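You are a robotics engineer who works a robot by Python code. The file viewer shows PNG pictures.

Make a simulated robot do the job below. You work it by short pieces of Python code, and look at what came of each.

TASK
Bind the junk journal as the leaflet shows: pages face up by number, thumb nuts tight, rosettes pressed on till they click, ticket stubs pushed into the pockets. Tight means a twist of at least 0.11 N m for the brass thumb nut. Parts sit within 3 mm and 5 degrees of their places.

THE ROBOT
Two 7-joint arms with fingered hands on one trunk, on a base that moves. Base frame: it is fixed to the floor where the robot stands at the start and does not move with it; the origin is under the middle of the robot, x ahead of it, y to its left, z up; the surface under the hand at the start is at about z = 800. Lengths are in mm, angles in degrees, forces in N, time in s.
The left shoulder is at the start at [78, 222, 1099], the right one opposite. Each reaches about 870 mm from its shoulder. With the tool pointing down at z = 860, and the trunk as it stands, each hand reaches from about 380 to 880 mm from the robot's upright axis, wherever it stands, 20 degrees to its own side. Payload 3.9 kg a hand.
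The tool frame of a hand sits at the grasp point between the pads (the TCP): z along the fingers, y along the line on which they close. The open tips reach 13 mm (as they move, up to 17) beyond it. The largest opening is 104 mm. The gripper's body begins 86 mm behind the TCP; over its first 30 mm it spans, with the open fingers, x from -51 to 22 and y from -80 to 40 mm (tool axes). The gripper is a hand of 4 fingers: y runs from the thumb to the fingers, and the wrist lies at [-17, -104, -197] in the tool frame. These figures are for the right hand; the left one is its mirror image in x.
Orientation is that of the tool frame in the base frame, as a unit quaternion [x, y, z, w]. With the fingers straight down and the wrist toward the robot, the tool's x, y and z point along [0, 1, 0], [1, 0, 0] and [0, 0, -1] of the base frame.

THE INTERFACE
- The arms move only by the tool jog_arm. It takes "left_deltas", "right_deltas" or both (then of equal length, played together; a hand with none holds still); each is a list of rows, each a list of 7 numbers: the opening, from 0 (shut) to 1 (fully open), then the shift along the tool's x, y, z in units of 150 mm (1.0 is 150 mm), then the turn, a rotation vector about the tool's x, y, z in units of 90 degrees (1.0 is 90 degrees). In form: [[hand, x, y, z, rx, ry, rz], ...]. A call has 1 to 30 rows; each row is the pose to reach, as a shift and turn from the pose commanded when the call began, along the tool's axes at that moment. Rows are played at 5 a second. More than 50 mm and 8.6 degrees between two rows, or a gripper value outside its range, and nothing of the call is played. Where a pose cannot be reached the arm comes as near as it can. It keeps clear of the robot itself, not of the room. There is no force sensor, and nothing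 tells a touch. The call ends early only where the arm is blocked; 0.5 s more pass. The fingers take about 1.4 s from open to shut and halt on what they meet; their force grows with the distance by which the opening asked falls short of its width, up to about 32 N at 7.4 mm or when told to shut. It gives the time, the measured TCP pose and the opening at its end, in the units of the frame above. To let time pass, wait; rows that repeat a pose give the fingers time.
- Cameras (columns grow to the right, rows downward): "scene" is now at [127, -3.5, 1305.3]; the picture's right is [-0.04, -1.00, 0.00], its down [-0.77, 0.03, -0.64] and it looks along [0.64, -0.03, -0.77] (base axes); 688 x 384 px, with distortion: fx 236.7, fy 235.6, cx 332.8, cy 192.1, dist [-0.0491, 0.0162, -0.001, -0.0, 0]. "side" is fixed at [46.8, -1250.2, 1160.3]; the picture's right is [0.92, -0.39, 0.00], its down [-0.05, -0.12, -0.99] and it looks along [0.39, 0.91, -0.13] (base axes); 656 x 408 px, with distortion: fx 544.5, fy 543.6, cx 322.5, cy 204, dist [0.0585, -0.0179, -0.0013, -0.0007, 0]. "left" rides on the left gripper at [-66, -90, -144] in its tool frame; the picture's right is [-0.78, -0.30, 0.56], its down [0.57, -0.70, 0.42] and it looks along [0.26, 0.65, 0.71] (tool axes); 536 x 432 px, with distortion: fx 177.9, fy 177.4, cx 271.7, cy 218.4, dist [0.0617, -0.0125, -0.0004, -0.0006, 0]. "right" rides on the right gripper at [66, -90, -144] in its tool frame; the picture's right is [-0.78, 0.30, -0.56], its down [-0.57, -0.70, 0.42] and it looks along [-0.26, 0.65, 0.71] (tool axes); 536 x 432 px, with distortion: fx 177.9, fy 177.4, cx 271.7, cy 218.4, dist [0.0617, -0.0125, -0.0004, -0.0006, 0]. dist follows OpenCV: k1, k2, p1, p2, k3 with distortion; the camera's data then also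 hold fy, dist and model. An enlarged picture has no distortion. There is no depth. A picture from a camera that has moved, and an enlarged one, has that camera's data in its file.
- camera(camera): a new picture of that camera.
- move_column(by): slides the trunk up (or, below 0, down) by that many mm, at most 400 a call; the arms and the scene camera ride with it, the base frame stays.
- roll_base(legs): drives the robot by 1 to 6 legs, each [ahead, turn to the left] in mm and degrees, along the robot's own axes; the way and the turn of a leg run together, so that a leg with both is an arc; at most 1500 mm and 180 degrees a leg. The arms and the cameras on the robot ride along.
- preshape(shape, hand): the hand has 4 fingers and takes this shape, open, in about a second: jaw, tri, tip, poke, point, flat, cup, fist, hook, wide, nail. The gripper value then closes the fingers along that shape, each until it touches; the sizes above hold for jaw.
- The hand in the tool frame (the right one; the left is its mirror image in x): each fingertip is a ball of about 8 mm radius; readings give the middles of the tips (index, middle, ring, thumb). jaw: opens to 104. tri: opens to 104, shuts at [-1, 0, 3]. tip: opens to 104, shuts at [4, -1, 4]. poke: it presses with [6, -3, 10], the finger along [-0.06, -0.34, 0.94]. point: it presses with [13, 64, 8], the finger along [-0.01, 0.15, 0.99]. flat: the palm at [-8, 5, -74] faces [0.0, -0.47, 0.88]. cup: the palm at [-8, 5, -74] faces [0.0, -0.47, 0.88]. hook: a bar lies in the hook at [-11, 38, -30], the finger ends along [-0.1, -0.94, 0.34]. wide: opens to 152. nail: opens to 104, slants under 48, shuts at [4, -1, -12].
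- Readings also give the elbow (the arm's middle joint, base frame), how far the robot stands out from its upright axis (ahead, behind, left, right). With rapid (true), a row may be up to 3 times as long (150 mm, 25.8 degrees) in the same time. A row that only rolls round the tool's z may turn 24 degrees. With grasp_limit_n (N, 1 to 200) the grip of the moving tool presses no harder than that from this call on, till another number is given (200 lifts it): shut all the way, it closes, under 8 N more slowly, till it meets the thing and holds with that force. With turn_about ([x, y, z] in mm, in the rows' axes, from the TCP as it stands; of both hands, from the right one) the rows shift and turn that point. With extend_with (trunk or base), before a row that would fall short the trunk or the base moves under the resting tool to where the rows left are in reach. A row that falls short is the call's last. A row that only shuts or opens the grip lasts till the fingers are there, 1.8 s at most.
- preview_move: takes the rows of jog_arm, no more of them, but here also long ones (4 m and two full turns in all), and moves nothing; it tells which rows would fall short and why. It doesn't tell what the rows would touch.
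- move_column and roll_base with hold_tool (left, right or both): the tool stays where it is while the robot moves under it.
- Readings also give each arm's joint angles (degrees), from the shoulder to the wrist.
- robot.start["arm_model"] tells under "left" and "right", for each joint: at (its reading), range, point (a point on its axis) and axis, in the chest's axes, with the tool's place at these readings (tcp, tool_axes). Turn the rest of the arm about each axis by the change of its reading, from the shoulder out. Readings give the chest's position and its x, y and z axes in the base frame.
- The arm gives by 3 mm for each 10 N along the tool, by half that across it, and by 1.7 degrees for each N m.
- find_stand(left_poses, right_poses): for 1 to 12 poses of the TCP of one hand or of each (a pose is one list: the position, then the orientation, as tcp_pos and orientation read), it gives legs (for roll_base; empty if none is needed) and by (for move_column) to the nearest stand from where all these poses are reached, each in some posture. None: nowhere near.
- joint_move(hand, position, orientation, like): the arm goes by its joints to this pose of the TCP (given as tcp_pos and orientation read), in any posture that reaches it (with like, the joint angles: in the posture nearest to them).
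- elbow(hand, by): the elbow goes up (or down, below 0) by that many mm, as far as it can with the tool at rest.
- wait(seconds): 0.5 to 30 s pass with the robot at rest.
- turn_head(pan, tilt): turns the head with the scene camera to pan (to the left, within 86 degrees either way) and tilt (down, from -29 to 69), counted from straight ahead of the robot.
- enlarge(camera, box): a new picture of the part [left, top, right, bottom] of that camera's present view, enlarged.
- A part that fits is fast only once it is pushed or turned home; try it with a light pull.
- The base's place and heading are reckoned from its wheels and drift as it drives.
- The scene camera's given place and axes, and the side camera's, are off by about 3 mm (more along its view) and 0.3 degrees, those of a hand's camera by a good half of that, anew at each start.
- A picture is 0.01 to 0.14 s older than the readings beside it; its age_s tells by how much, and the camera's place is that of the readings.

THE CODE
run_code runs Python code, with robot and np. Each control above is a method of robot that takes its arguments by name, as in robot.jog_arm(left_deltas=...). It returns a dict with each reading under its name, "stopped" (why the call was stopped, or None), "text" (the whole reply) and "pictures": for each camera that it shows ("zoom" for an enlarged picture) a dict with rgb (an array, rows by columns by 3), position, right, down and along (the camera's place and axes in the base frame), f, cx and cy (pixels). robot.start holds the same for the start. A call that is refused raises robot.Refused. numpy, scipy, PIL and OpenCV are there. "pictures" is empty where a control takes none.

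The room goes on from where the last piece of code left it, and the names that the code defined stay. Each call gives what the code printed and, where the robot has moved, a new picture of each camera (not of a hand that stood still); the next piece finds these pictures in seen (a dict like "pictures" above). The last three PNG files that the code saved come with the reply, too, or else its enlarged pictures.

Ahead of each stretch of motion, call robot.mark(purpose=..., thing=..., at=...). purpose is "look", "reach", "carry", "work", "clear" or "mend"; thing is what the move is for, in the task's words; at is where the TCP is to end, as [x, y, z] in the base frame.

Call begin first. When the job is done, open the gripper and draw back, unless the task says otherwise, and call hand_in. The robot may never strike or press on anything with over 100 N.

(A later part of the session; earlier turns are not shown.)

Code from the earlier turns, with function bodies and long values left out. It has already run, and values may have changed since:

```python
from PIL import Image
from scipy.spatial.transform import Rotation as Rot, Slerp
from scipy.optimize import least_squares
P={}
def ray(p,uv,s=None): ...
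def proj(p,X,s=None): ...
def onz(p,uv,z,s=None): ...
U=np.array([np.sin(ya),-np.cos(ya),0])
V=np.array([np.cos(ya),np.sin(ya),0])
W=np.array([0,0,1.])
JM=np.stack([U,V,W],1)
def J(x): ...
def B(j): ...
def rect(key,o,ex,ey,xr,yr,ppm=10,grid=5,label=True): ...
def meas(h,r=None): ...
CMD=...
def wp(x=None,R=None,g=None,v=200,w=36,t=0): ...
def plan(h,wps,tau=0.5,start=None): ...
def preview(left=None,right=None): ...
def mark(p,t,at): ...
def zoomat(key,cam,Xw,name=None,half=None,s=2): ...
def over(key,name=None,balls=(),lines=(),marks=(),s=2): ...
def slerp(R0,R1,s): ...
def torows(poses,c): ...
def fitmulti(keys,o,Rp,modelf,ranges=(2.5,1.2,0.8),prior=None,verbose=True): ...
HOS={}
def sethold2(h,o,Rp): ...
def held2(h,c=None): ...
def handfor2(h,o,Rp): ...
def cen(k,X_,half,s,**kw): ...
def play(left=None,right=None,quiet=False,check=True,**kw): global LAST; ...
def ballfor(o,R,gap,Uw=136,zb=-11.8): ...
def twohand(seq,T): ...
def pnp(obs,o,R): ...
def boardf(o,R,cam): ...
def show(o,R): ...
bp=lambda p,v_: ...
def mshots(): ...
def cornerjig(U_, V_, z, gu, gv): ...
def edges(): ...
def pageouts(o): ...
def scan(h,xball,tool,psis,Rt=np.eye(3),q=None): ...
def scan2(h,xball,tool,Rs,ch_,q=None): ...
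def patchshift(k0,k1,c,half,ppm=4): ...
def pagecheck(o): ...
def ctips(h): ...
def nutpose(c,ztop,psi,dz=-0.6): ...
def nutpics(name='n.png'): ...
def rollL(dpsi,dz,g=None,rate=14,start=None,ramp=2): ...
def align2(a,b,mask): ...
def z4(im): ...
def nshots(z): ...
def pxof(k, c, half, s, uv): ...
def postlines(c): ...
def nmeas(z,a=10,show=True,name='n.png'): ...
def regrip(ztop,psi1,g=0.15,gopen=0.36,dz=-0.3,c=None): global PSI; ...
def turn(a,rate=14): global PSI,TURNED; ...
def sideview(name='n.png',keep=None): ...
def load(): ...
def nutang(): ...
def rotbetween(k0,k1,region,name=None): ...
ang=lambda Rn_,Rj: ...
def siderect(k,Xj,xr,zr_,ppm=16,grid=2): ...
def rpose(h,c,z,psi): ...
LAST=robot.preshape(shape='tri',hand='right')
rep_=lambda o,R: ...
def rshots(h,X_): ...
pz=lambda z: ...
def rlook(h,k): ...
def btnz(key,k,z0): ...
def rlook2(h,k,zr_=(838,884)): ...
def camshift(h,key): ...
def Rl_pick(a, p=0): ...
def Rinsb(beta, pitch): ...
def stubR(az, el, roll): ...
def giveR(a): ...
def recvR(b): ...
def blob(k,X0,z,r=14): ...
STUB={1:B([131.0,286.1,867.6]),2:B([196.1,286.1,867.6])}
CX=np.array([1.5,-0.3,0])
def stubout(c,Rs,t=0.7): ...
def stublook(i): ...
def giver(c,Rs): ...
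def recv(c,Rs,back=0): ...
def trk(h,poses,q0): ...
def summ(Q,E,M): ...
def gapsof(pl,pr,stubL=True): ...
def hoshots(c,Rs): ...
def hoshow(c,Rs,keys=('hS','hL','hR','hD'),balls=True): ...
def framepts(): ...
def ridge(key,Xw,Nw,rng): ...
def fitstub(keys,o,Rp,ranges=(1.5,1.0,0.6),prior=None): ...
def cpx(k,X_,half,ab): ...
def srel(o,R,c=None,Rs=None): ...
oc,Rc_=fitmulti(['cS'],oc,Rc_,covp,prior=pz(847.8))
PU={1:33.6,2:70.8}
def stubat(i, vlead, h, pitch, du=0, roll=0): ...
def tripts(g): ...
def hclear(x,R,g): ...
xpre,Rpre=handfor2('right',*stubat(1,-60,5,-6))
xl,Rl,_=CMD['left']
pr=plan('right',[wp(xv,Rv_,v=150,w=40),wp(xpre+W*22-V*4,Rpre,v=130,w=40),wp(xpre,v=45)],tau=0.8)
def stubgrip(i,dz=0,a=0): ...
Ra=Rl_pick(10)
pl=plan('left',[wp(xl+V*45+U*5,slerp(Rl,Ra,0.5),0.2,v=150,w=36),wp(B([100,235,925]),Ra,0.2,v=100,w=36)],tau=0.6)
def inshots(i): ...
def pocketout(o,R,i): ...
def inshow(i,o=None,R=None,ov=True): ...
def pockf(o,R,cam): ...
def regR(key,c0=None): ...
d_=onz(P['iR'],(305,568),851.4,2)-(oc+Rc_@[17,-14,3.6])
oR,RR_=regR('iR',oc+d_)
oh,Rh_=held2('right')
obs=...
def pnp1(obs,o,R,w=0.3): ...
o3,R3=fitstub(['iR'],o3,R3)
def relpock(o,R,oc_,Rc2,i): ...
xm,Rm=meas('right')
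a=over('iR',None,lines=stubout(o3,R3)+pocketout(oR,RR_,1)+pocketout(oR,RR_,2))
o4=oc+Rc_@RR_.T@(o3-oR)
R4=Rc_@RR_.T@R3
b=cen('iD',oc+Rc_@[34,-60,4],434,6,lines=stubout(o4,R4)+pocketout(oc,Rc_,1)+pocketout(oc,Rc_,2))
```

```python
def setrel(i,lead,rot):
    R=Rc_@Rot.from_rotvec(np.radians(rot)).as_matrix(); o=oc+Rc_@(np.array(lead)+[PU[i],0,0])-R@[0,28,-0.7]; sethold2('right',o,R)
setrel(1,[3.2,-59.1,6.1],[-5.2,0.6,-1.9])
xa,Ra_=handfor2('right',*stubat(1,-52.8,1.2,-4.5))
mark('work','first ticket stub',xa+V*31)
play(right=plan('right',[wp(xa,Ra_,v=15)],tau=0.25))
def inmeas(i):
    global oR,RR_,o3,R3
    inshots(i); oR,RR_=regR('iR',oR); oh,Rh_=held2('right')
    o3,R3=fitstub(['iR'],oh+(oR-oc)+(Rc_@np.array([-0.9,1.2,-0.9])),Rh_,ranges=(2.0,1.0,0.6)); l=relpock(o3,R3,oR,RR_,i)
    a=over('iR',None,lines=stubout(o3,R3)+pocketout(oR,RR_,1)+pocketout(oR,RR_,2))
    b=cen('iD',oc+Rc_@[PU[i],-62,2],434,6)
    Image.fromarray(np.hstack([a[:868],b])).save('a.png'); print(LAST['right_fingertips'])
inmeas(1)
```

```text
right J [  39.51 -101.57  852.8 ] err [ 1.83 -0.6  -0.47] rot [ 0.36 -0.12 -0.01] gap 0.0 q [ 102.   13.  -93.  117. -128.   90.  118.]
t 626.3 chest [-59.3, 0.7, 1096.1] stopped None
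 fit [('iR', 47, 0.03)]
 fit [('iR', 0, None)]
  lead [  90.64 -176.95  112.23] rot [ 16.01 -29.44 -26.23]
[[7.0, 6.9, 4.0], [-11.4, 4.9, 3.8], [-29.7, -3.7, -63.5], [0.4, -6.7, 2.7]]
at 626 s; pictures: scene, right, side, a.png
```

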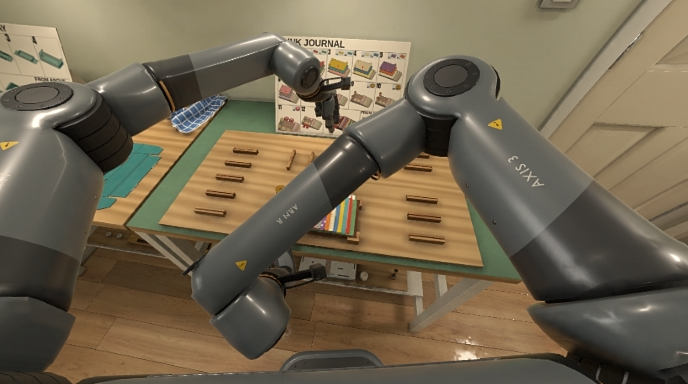

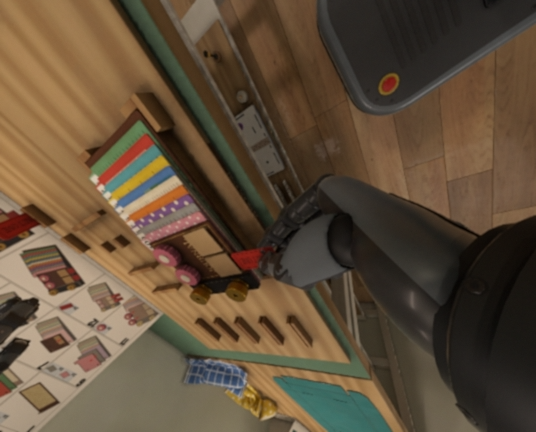

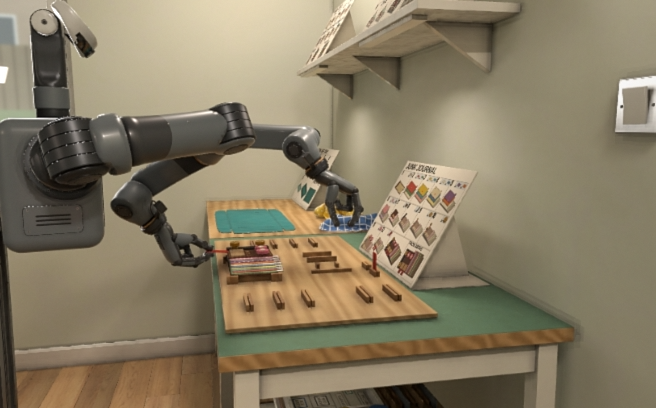

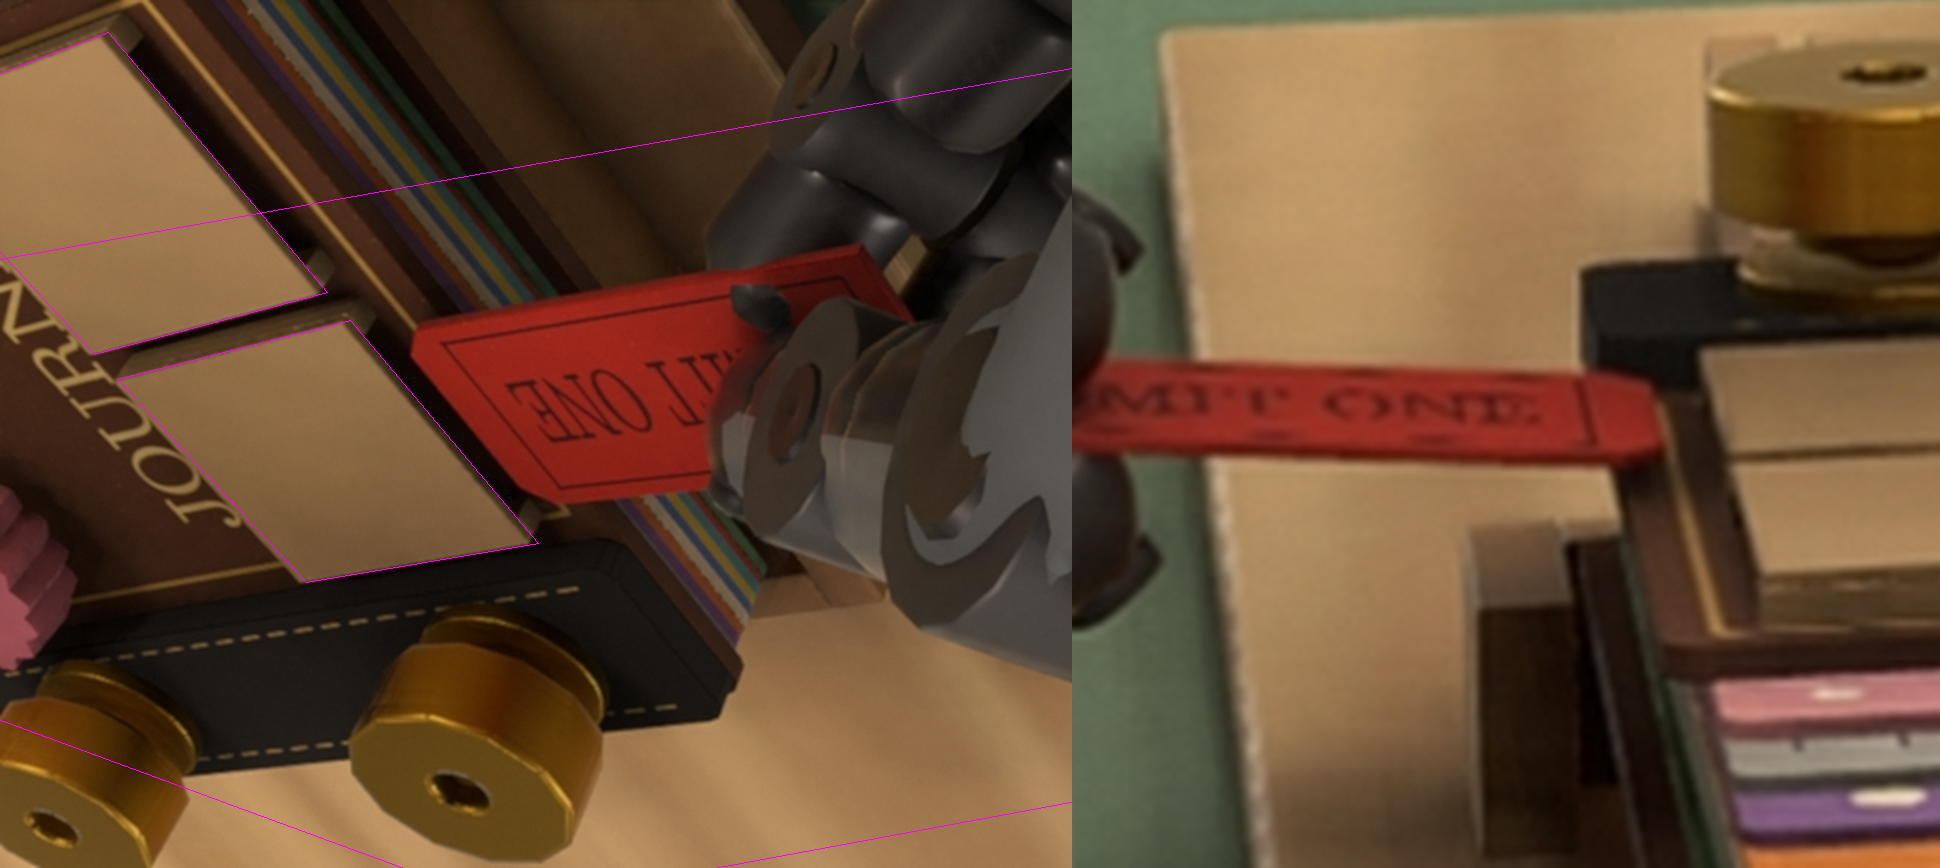

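```python
def tripock(i,ptsR,ptsD,pockD):
    Xc=oc+Rc_@[PU[i],-62,2]; u0,v0=proj(P['iD'],Xc,6); f=lambda ab: np.array([int(u0)-434+ab[0]-1072,int(v0)-434+ab[1]])
    off=np.mean([proj(P['iD'],oc+Rc_@np.array(m),6)-f(ab) for m,ab in pockD],0); out=[]
    for a,b in zip(ptsR,ptsD):
        o1,d1=ray(P['iR'],a,2); o1=RR_.T@(o1-oR); d1=RR_.T@d1
        o2,d2=ray(P['iD'],f(b)+off,6); o2=Rc_.T@(o2-oc); d2=Rc_.T@d2
        A=np.zeros((3,3)); b_=np.zeros(3)
        for o,d in ((o1,d1),(o2,d2)): d=d/np.linalg.norm(d); M=np.eye(3)-np.outer(d,d); A+=M; b_+=M@o
        X=np.linalg.solve(A,b_); out.append(X-[PU[i],0,0]); print(out[-1],round(np.linalg.norm(M@(X-o)),2))
    return np.array(out)
q=tripock(1,[(442,343),(558,490)],[(1594,443),(1586,376)],[((50.4,-48.5,3.6),(1727,453)),((17,-48.5,3.6),(1700,351))]); print(q.mean(0))
oh,Rh_=held2('right')
obs=[('iR',(12.65,-28,.7),(860,253)),('iR',(12.65,25,.7),(415,330)),('iR',(9.65,28,.7),(412,354)),('iR',(-12.65,25,.7),(555,503)),('iR',(10.65,22.6,.7),(442,343)),('iR',(-10.65,22.6,.7),(558,490))]
o3,R3=pnp1(obs,oh,Rh_); o3,R3=fitstub(['iR'],o3,R3); relpock(o3,R3,oR,RR_,1); print(JM.T@(oR-oc)); xm,Rm=meas('right'); INH=(Rm.T@(o3-xm),Rm.T@R3); print(INH[0])
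```

```text
[ 11.83 -57.2    3.88] 0.25
[ -9.38 -56.71   3.94] 0.23
[  1.22 -56.96   3.91]
 fit [('iR', 45, 0.0)]
  lead [ -0.57 -49.22   0.07] rot [-4.56  0.08 -0.06]
[-0.34 -1.16 -1.42]
[ 3.83 -0.41 23.94]
at 626 s; pictures: none, as the robot has not moved
```

```python
setrel(1,[1.1,-51.6,2.1],[-4.5,0.1,-0.3])
xb,Rb=handfor2('right',*stubat(1,-51.6,-1.2,-3.0)); xc=xb+Rc_[:,1]*9
play(right=plan('right',[wp(xb,Rb,v=10),wp(xc,v=15)],tau=0.2))
def inpics(i):
    inshots(i); a=over('iR',None); b=cen('iD',oc+Rc_@[PU[i],-62,2],434,6)
    Image.fromarray(np.hstack([a[:868],b[:a.shape[0]]])).save('a.png'); print(LAST['right_fingertips'])
inpics(1)
```

```text
right J [ 38.16 -91.85 849.3 ] err [1.39 0.19 0.63] rot [ 0.2  -0.3  -0.38] gap 0.0 q [ 102.   12.  -94.  116. -130.   89.  118.]
t 628.0 chest [-59.3, 0.7, 1096.1] stopped None
[[7.0, 6.9, 4.0], [-11.4, 4.9, 3.8], [-29.7, -3.7, -63.5], [0.4, -6.7, 2.7]]
at 628 s; pictures: scene, right, side, a.png
```

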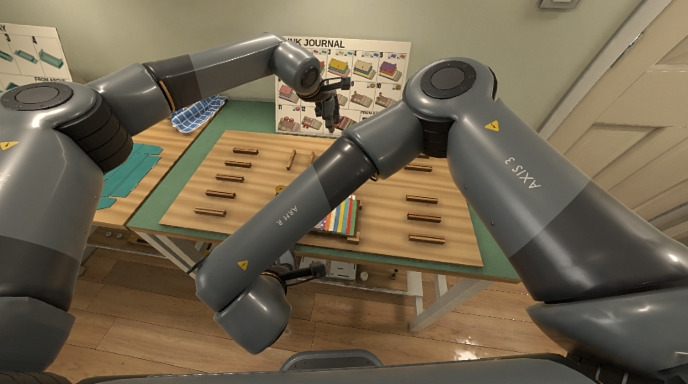

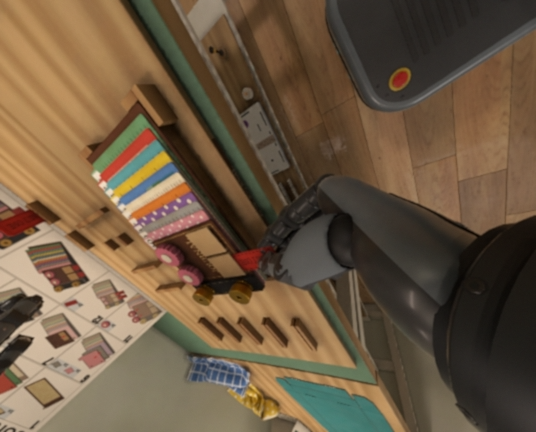

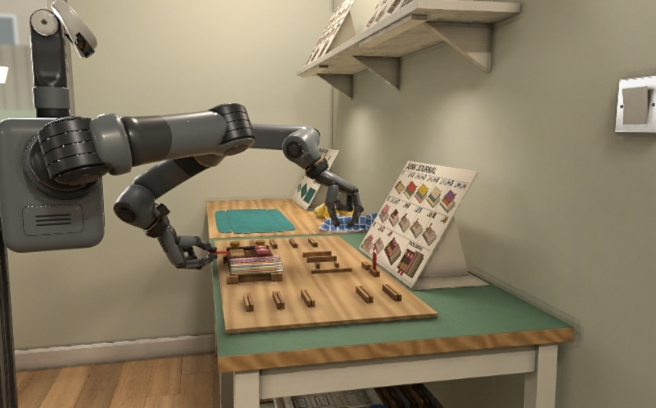

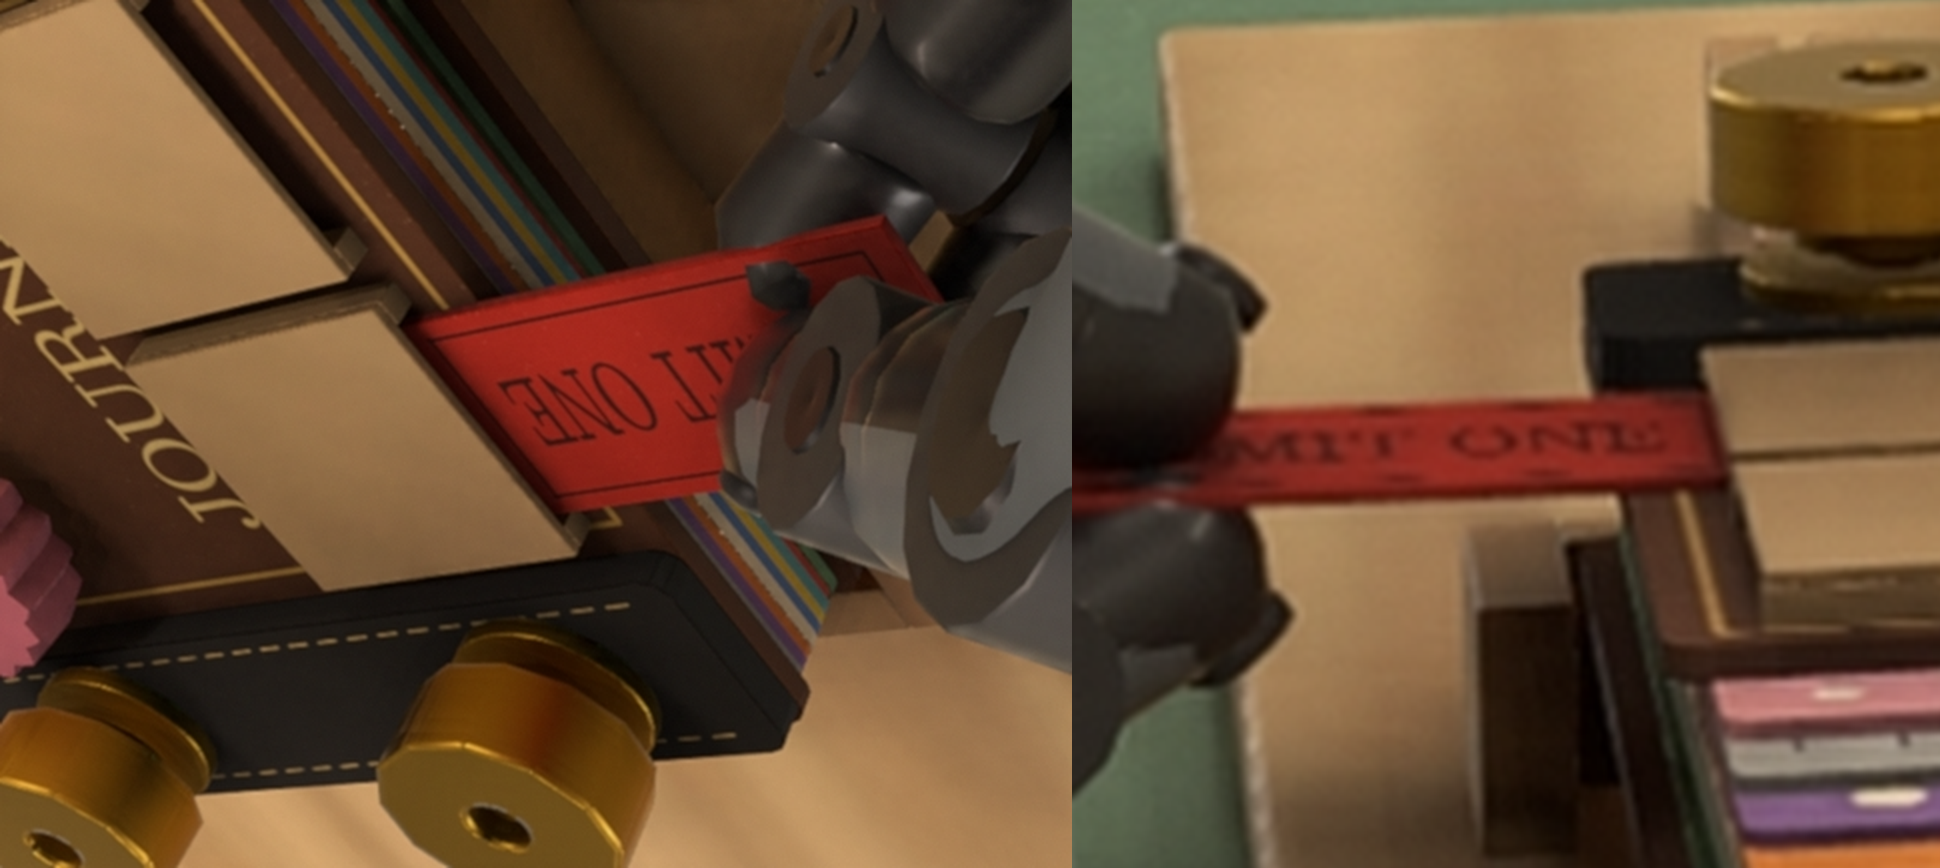

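```python
xd=xc+Rc_[:,1]*22
play(right=plan('right',[wp(xd,v=22)],tau=0.3)); inpics(1)
```

```text
right J [ 37.34 -69.91 847.9 ] err [ 0.7   0.12 -0.77] rot [ 0.2  -0.3  -0.38] gap 0.0 q [ 102.   15.  -95.  115. -130.   86.  115.]
t 629.6 chest [-59.2, 0.8, 1096.1] stopped None
[[7.0, 6.9, 4.0], [-11.4, 4.9, 3.8], [-29.7, -3.7, -63.5], [0.4, -6.7, 2.7]]
at 630 s; pictures: scene, right, side, a.png
```

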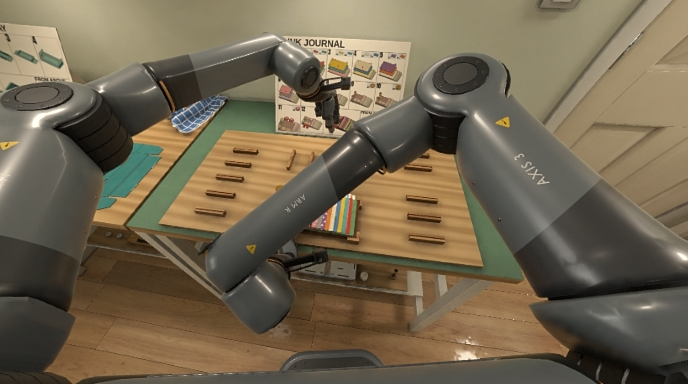

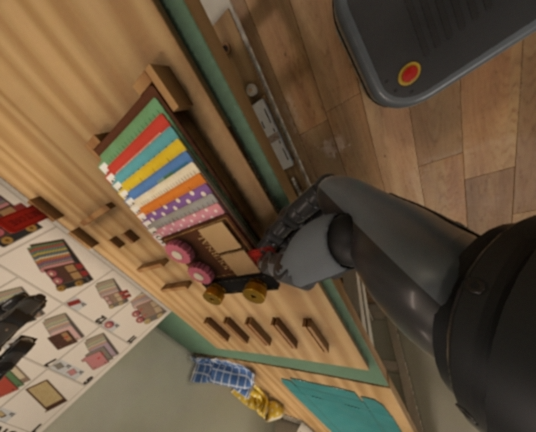

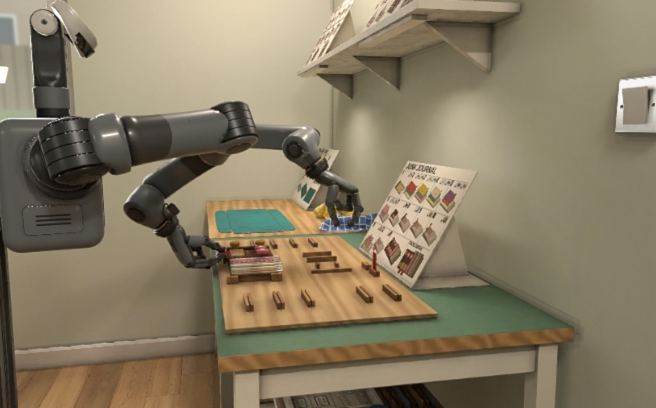

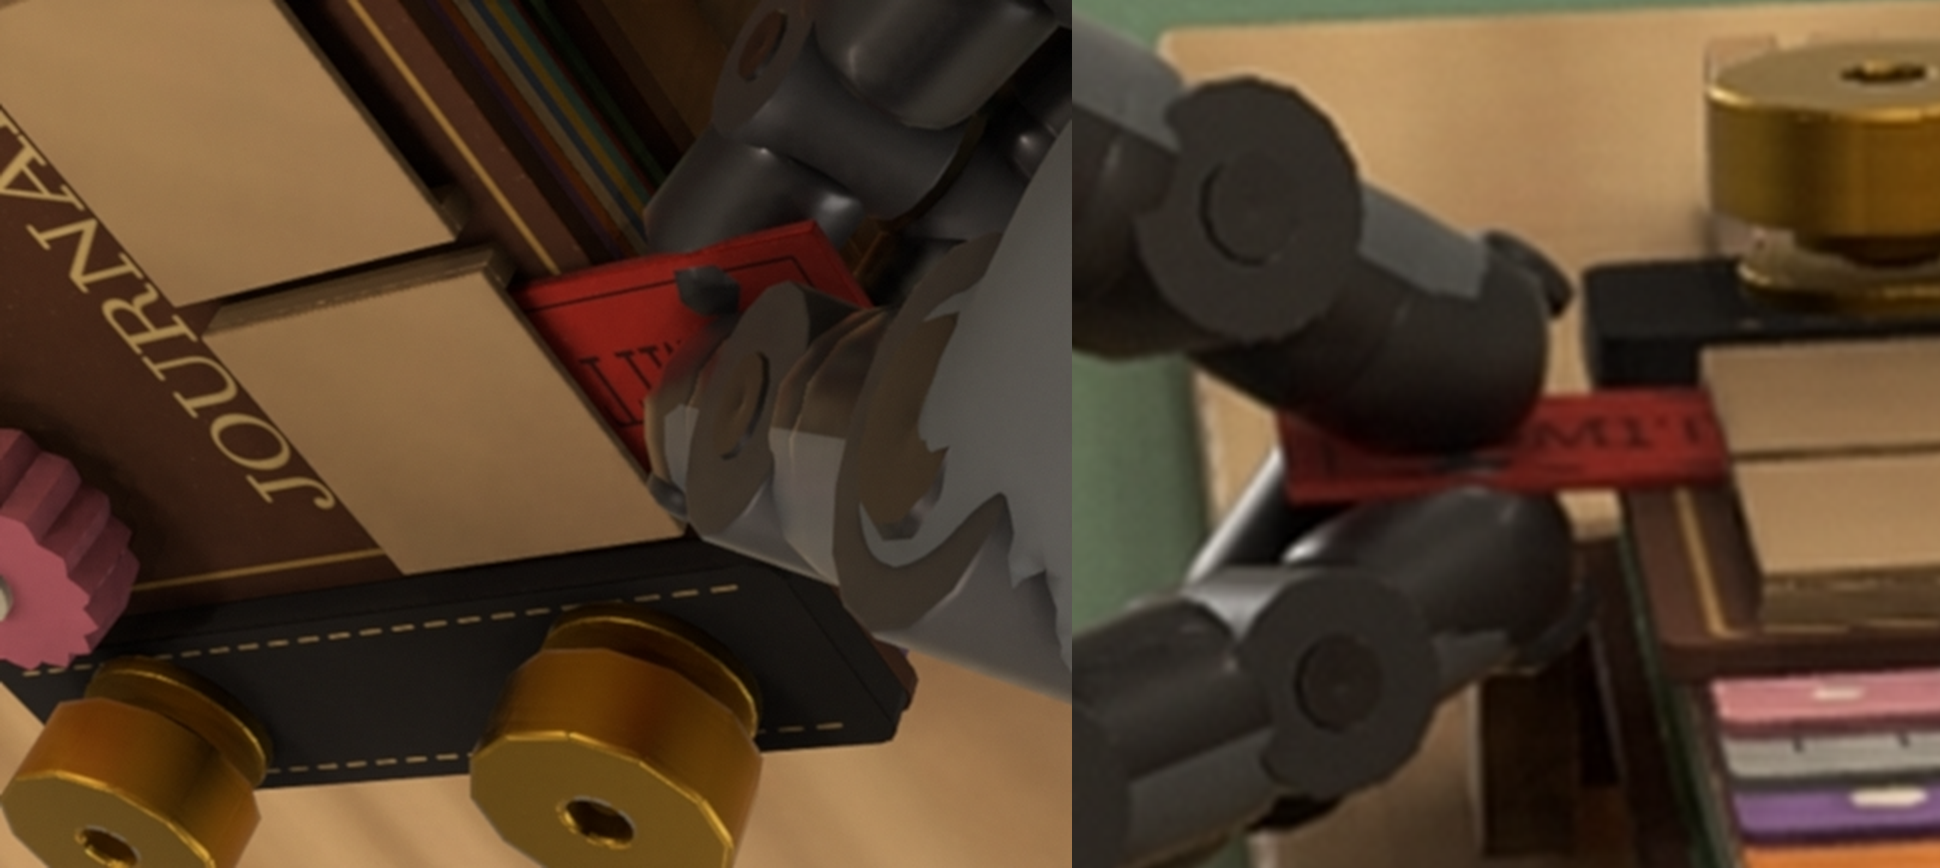

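```python
ly=V*0.498+W*0.867; lo=B([0,338.4,806])
zoomat('fa','left',[lo+U*175+ly*10,lo+U*290+ly*10,lo+U*175+ly*85,lo+U*290+ly*85])
Image.fromarray(rect('fa',lo,U,ly,(170,260),(0,85),ppm=12,grid=0)).save('a.png')
```

```text
at 630 s; pictures: a.png
```

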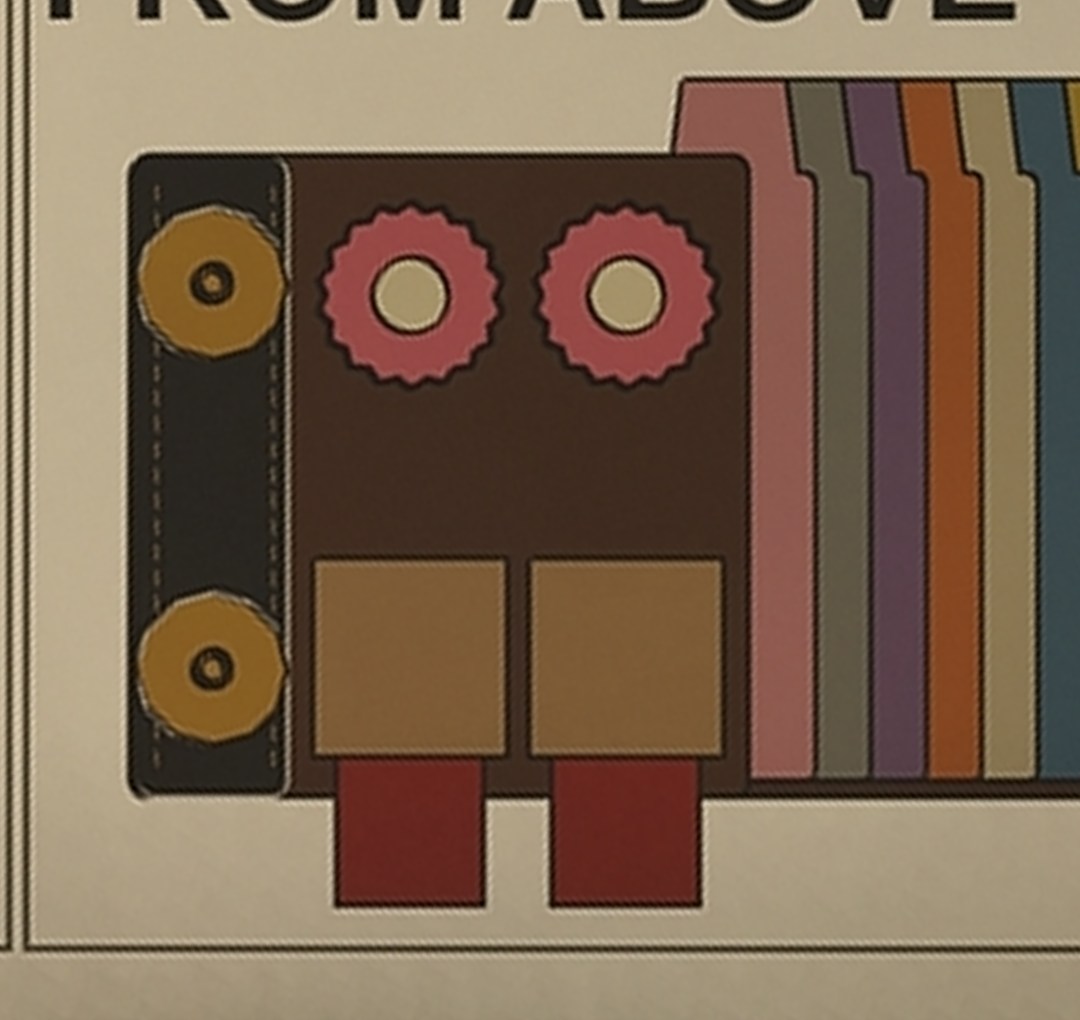

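```python
vv=Rc_[:,1]; xe=xd-vv*4.8+W*0.4
play(right=plan('right',[wp(xd,g=0.085,t=0.3),wp(xe,v=20)],tau=0.15),quiet=True)
inpics(1); a0=np.array(Image.open('a.png'))
play(right=[(xe,Rb,0.0)],grasp_limit_n=10,quiet=True)
play(right=plan('right',[wp(xe+vv*7.8,v=10)],tau=0.2)); inpics(1)
Image.fromarray(np.vstack([a0[100:700],np.array(Image.open('a.png'))[100:700]])).save('a.png')
```

```text
[[8.0, 12.5, 3.9], [-11.1, 12.5, 3.4], [-29.8, -6.7, -55.0], [-0.1, -12.6, 3.5]]
right J [ 38.77 -69.43 849.1 ] err [ 2.15 -2.4   0.03] rot [ 0.16 -0.19 -0.28] gap 0.0 q [ 102.   16.  -95.  115. -130.   86.  115.]
t 633.4 chest [-59.8, 0.7, 1096.1] stopped None
[[6.7, 5.4, 3.3], [-11.6, 3.4, 2.5], [-29.9, -4.7, -63.5], [-0.4, -7.5, 2.3]]
at 633 s; pictures: scene, side, a.png
```

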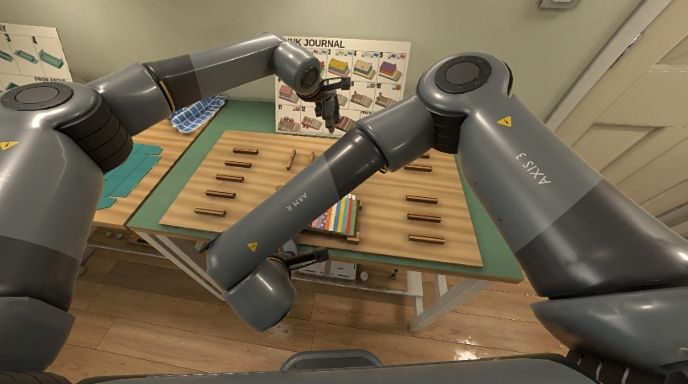

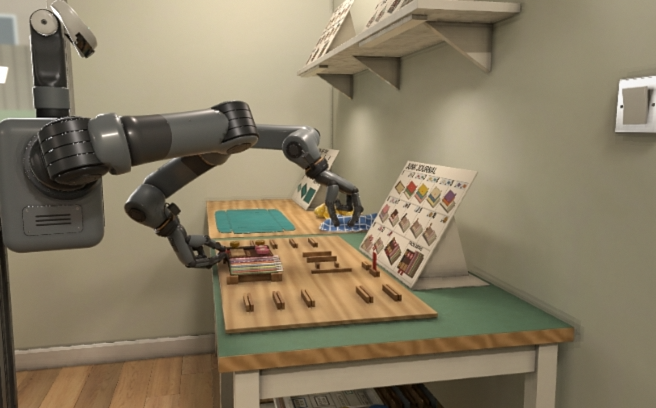

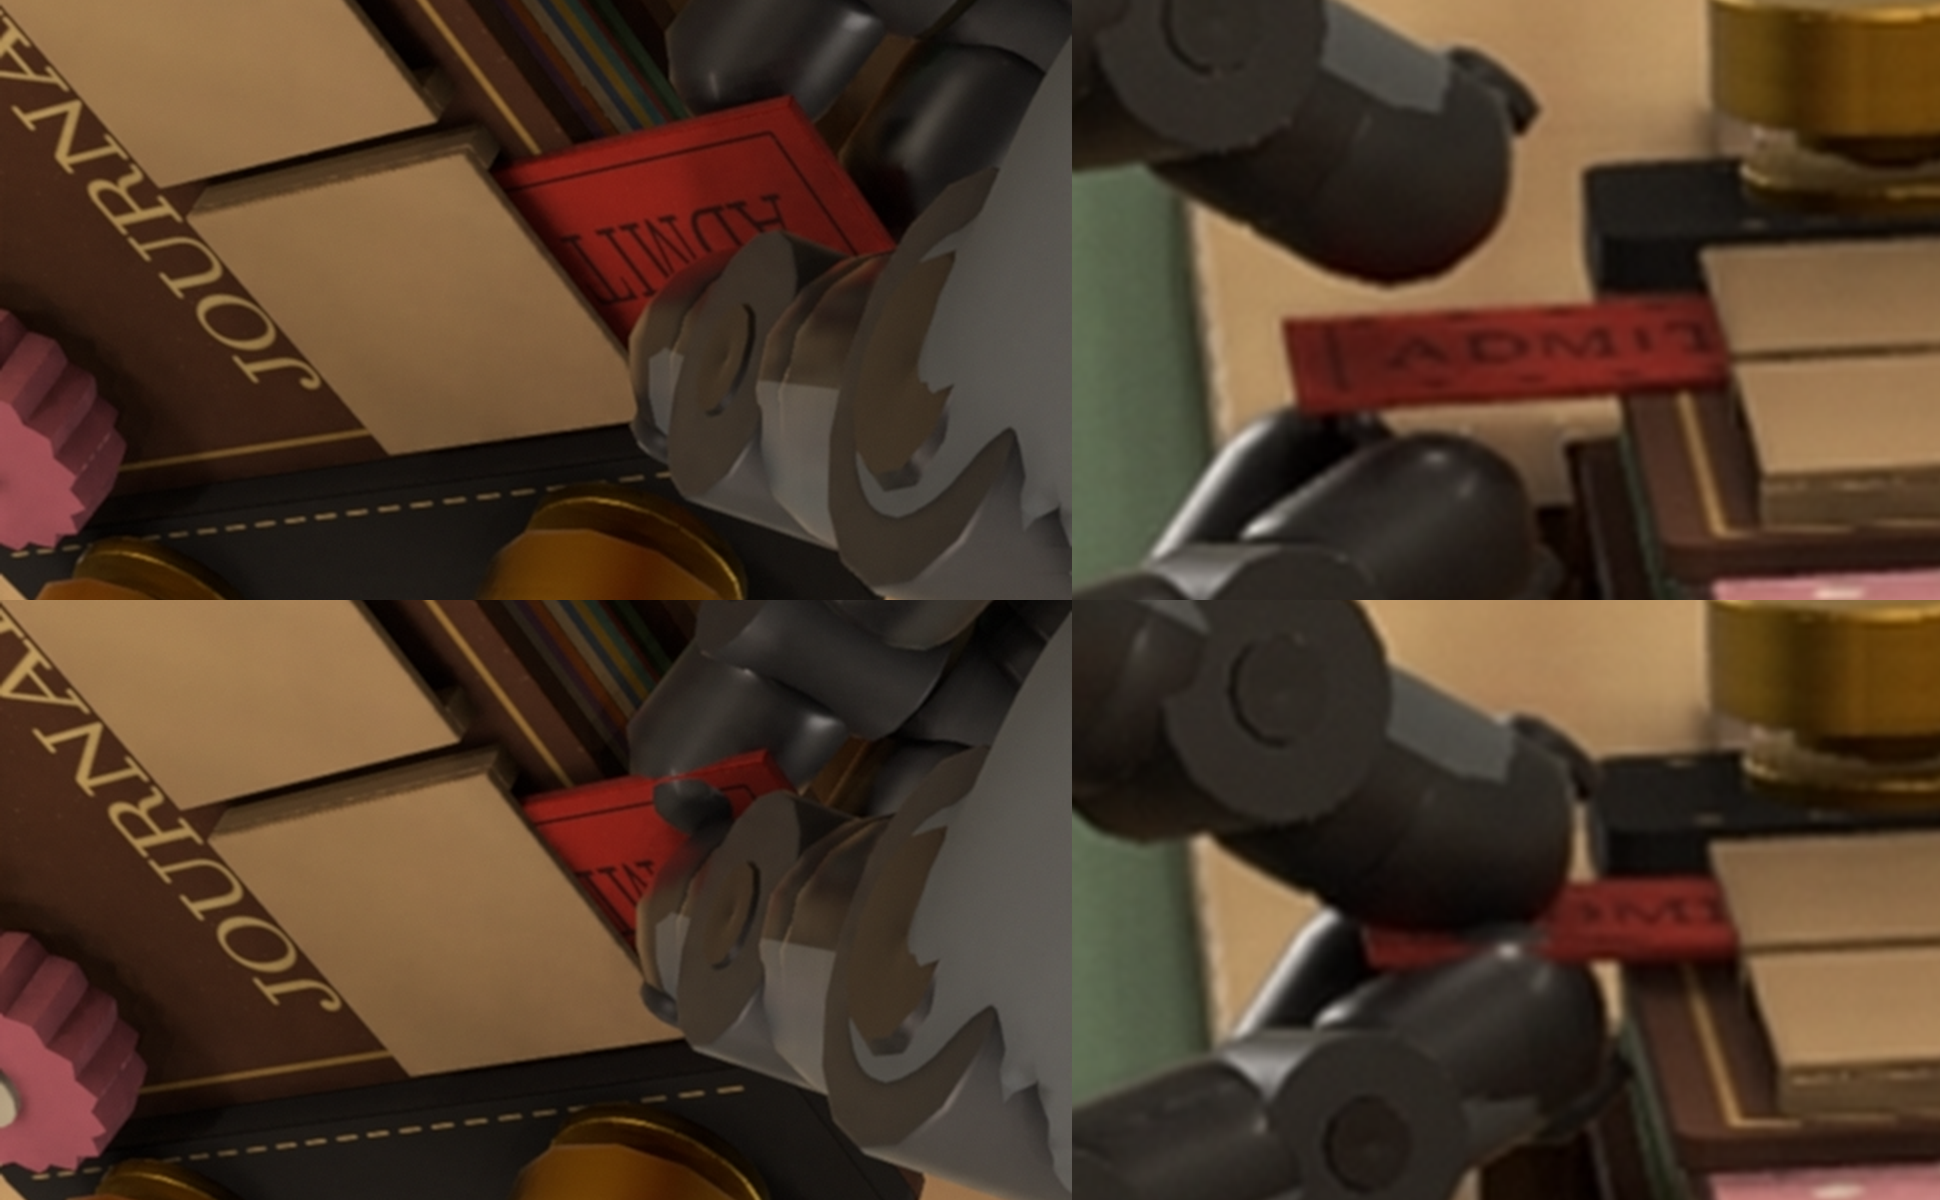

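```python
def stickout(i,key='iR',o0=None):
    global oR,RR_
    if o0 is not None: oR=o0
    oR,RR_=regR(key,oR); oR,RR_=regR(key,oR)
    im=rect(key,oR+RR_@[0,0,1.4],RR_[:,0],RR_[:,1],(PU[i]-22,PU[i]+22),(-84,-40),ppm=14,grid=2)
    im2=rect(key,oR+RR_@[0,0,3.6],RR_[:,0],RR_[:,1],(PU[i]-22,PU[i]+22),(-54,-10),ppm=14,grid=2)
    print(JM.T@(oR-oc),np.degrees(Rot.from_matrix(JM.T@RR_).as_rotvec())); return np.hstack([im,im2])
Image.fromarray(stickout(1)).save('a.png')
```

```text
fit [('iR', 42, 0.03)]
 fit [('iR', 46, 0.02)]
[ 0.18 -0.07 -1.17] [-0.02 -0.01  0.81]
at 633 s; pictures: a.png
```

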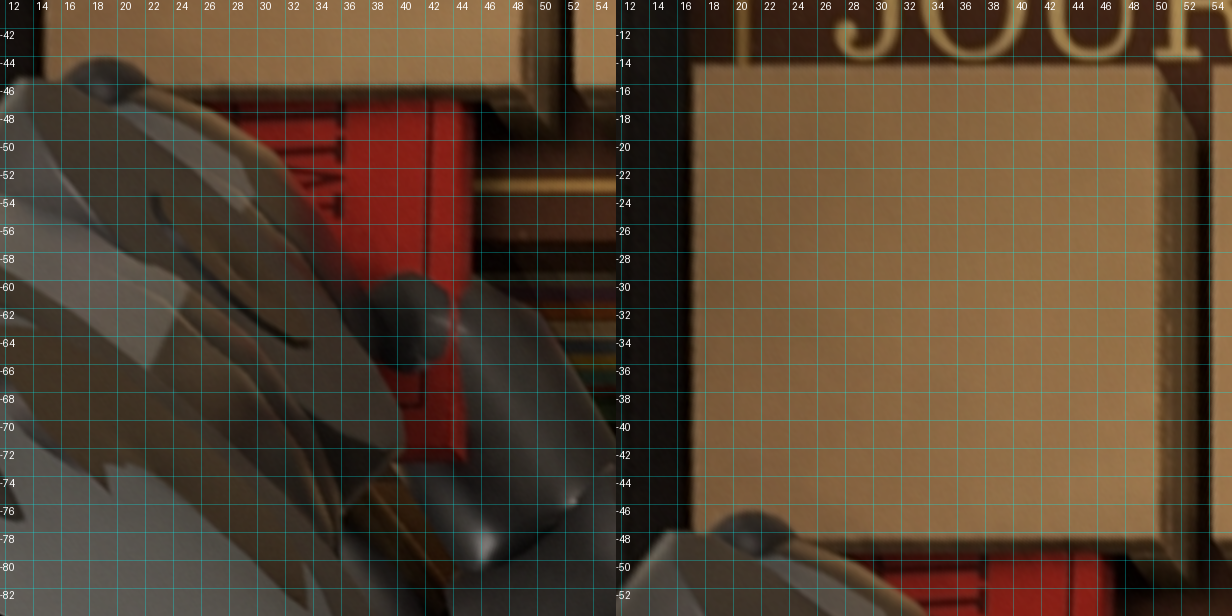

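```python
a0=np.array(Image.open('a.png')); inpics(1); a0=np.array(Image.open('a.png'))
play(right=plan('right',[wp(xe+vv*2.8-W*0.5,v=10)],tau=0.2),grasp_limit_n=3); inpics(1)
Image.fromarray(np.vstack([a0[100:700],np.array(Image.open('a.png'))[100:700]])).save('a.png')
Image.fromarray(stickout(1)).save('b.png')
```

```text
[[6.7, 5.4, 3.3], [-11.6, 3.4, 2.5], [-29.9, -4.7, -63.5], [-0.4, -7.5, 2.3]]
right J [ 36.63 -72.08 847.7 ] err [-0.02 -0.05 -0.87] rot [ 0.23 -0.23 -0.21] gap 0.0 q [ 102.   15.  -96.  115. -130.   86.  116.]
t 634.7 chest [-59.1, 0.8, 1096.5] stopped None
[[7.3, 6.0, 3.6], [-11.1, 5.3, 3.7], [-30.3, -6.3, -61.1], [0.4, -8.7, 2.2]]
 fit [('iR', 55, 0.04)]
 fit [('iR', 56, 0.04)]
[ 0.4  -0.68 -1.07] [-0.02 -0.01  0.39]
at 635 s; pictures: scene, side, a.png, b.png
```

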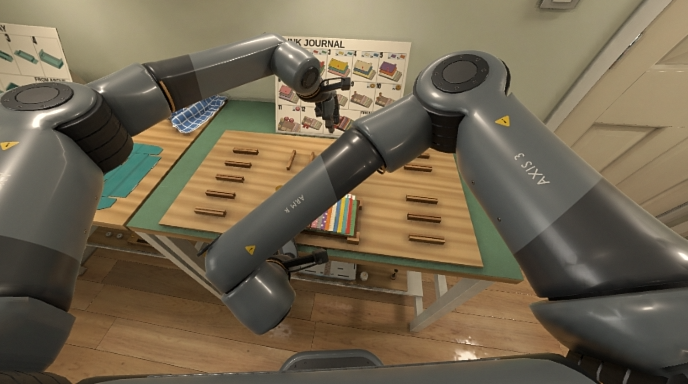

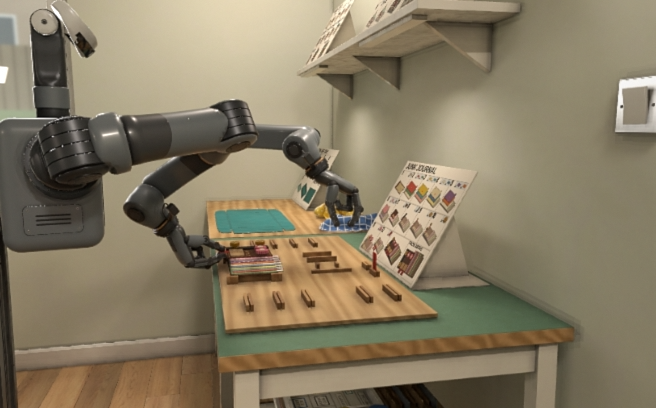

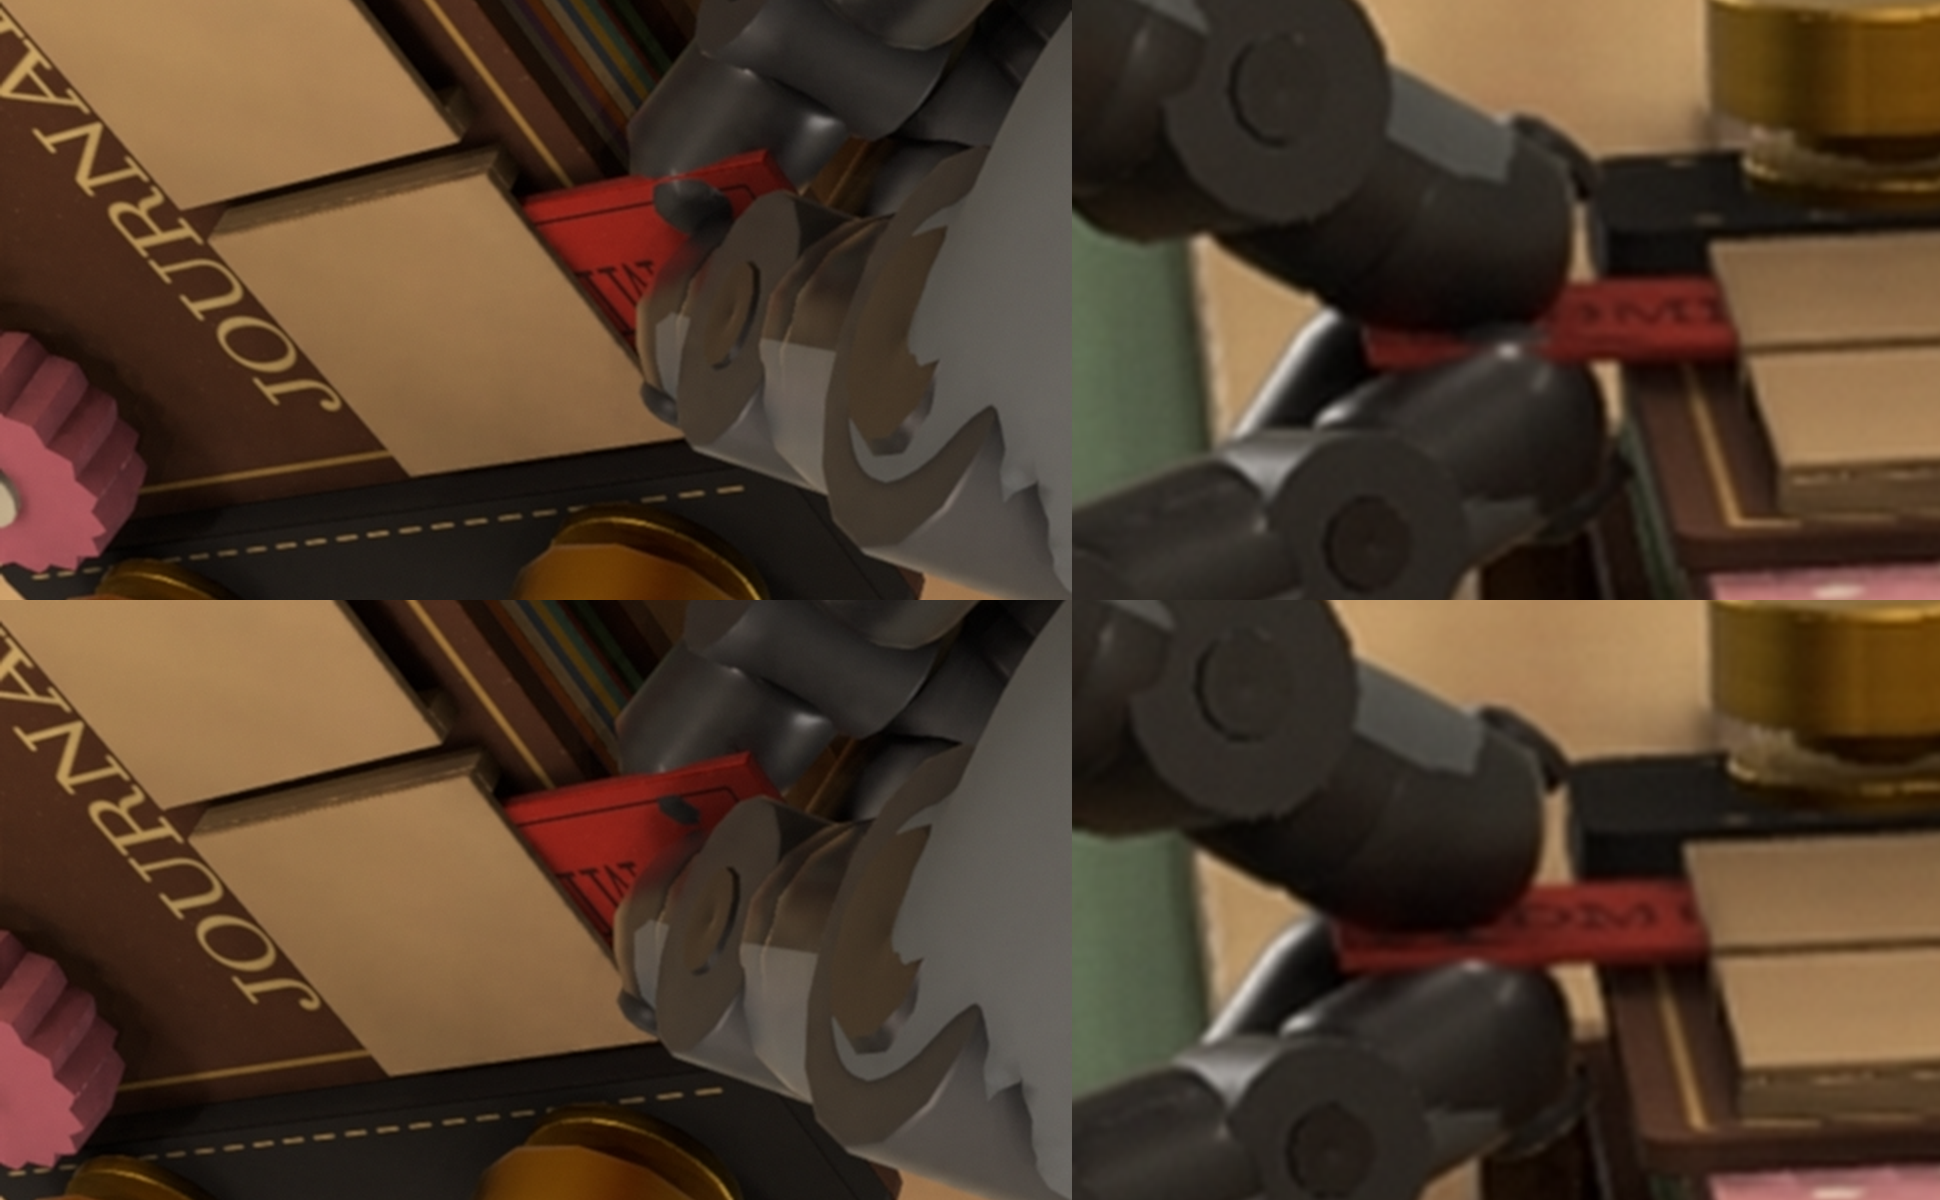

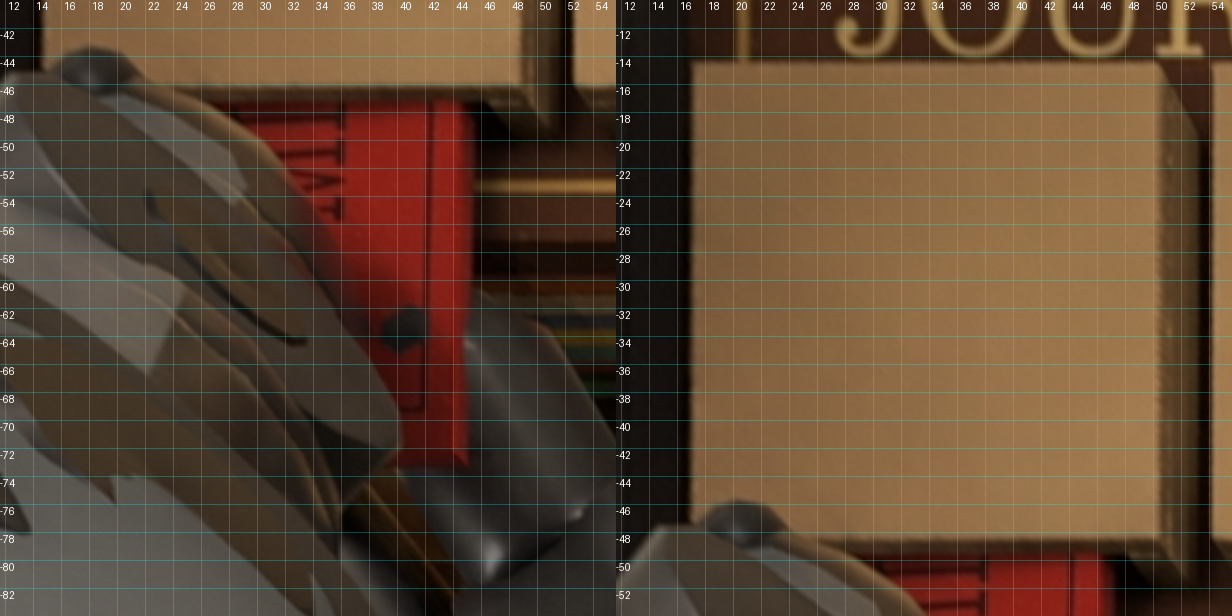

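```python
HOS1=HOS['right']
xr0,Rr0,_=CMD['right']; xl,Rl,_=CMD['left']
xm_,Rm_=handfor2('right',B([95,20,920]),stubR(10,-24,0))
pr=plan('right',[wp(xr0+vv*0.8,t=0.2),wp(g=0.10,t=0.3),wp(xr0-vv*24+W*1,v=50),wp(xr0-vv*26+W*48,slerp(Rr0,Rm_,0.4),0.2,v=100),wp(xm_,Rm_,v=130)],tau=0.3)
pl=plan('left',[wp(t=1.6),wp(stubgrip(2,32,10)-V*8-U*8,Ra,0.2,v=100),wp(stubgrip(2,18,10),v=60),wp(stubgrip(2,0,10),g=0.14,v=40)],tau=0.4)
gapsof(pl,pr,False); print([min(hclear(*p).values()) for p in pr]); preview(pl,pr)
```

```text
114(01)/254 114(01)/254 114(01)/252 112(01)/255 108(01)/260 102(01)/261 91(01)/247 84(01)/231 93(01)/212 111(01)/193 124(01)/171 122(15)/148 103(12)/128 88(12)/121 76(12)/121 66(12)/124 60(12)/125 57(12)/126 55(12)/127 55(12)/127
[4.2, 4.1, 5.6, 6.5, 13.0, 21.7, 31.5, 38.6, 37.9, 32.4, 32.4, 38.3, 46.8, 49.4]
20 rows: every row is in reach
left fingertips at the last pose, as now bent (base frame): [[677.0, -142.0, 860.0], [681.0, -124.0, 856.0], [662.0, -91.0, 910.0], [643.0, -127.0, 859.0]]
right fingertips at the last pose, as now bent (base frame): [[402.0, 11.0, 920.0], [396.0, 28.0, 922.0], [341.0, 25.0, 963.0], [405.0, 19.0, 935.0]]
at 635 s; pictures: scene, side
```

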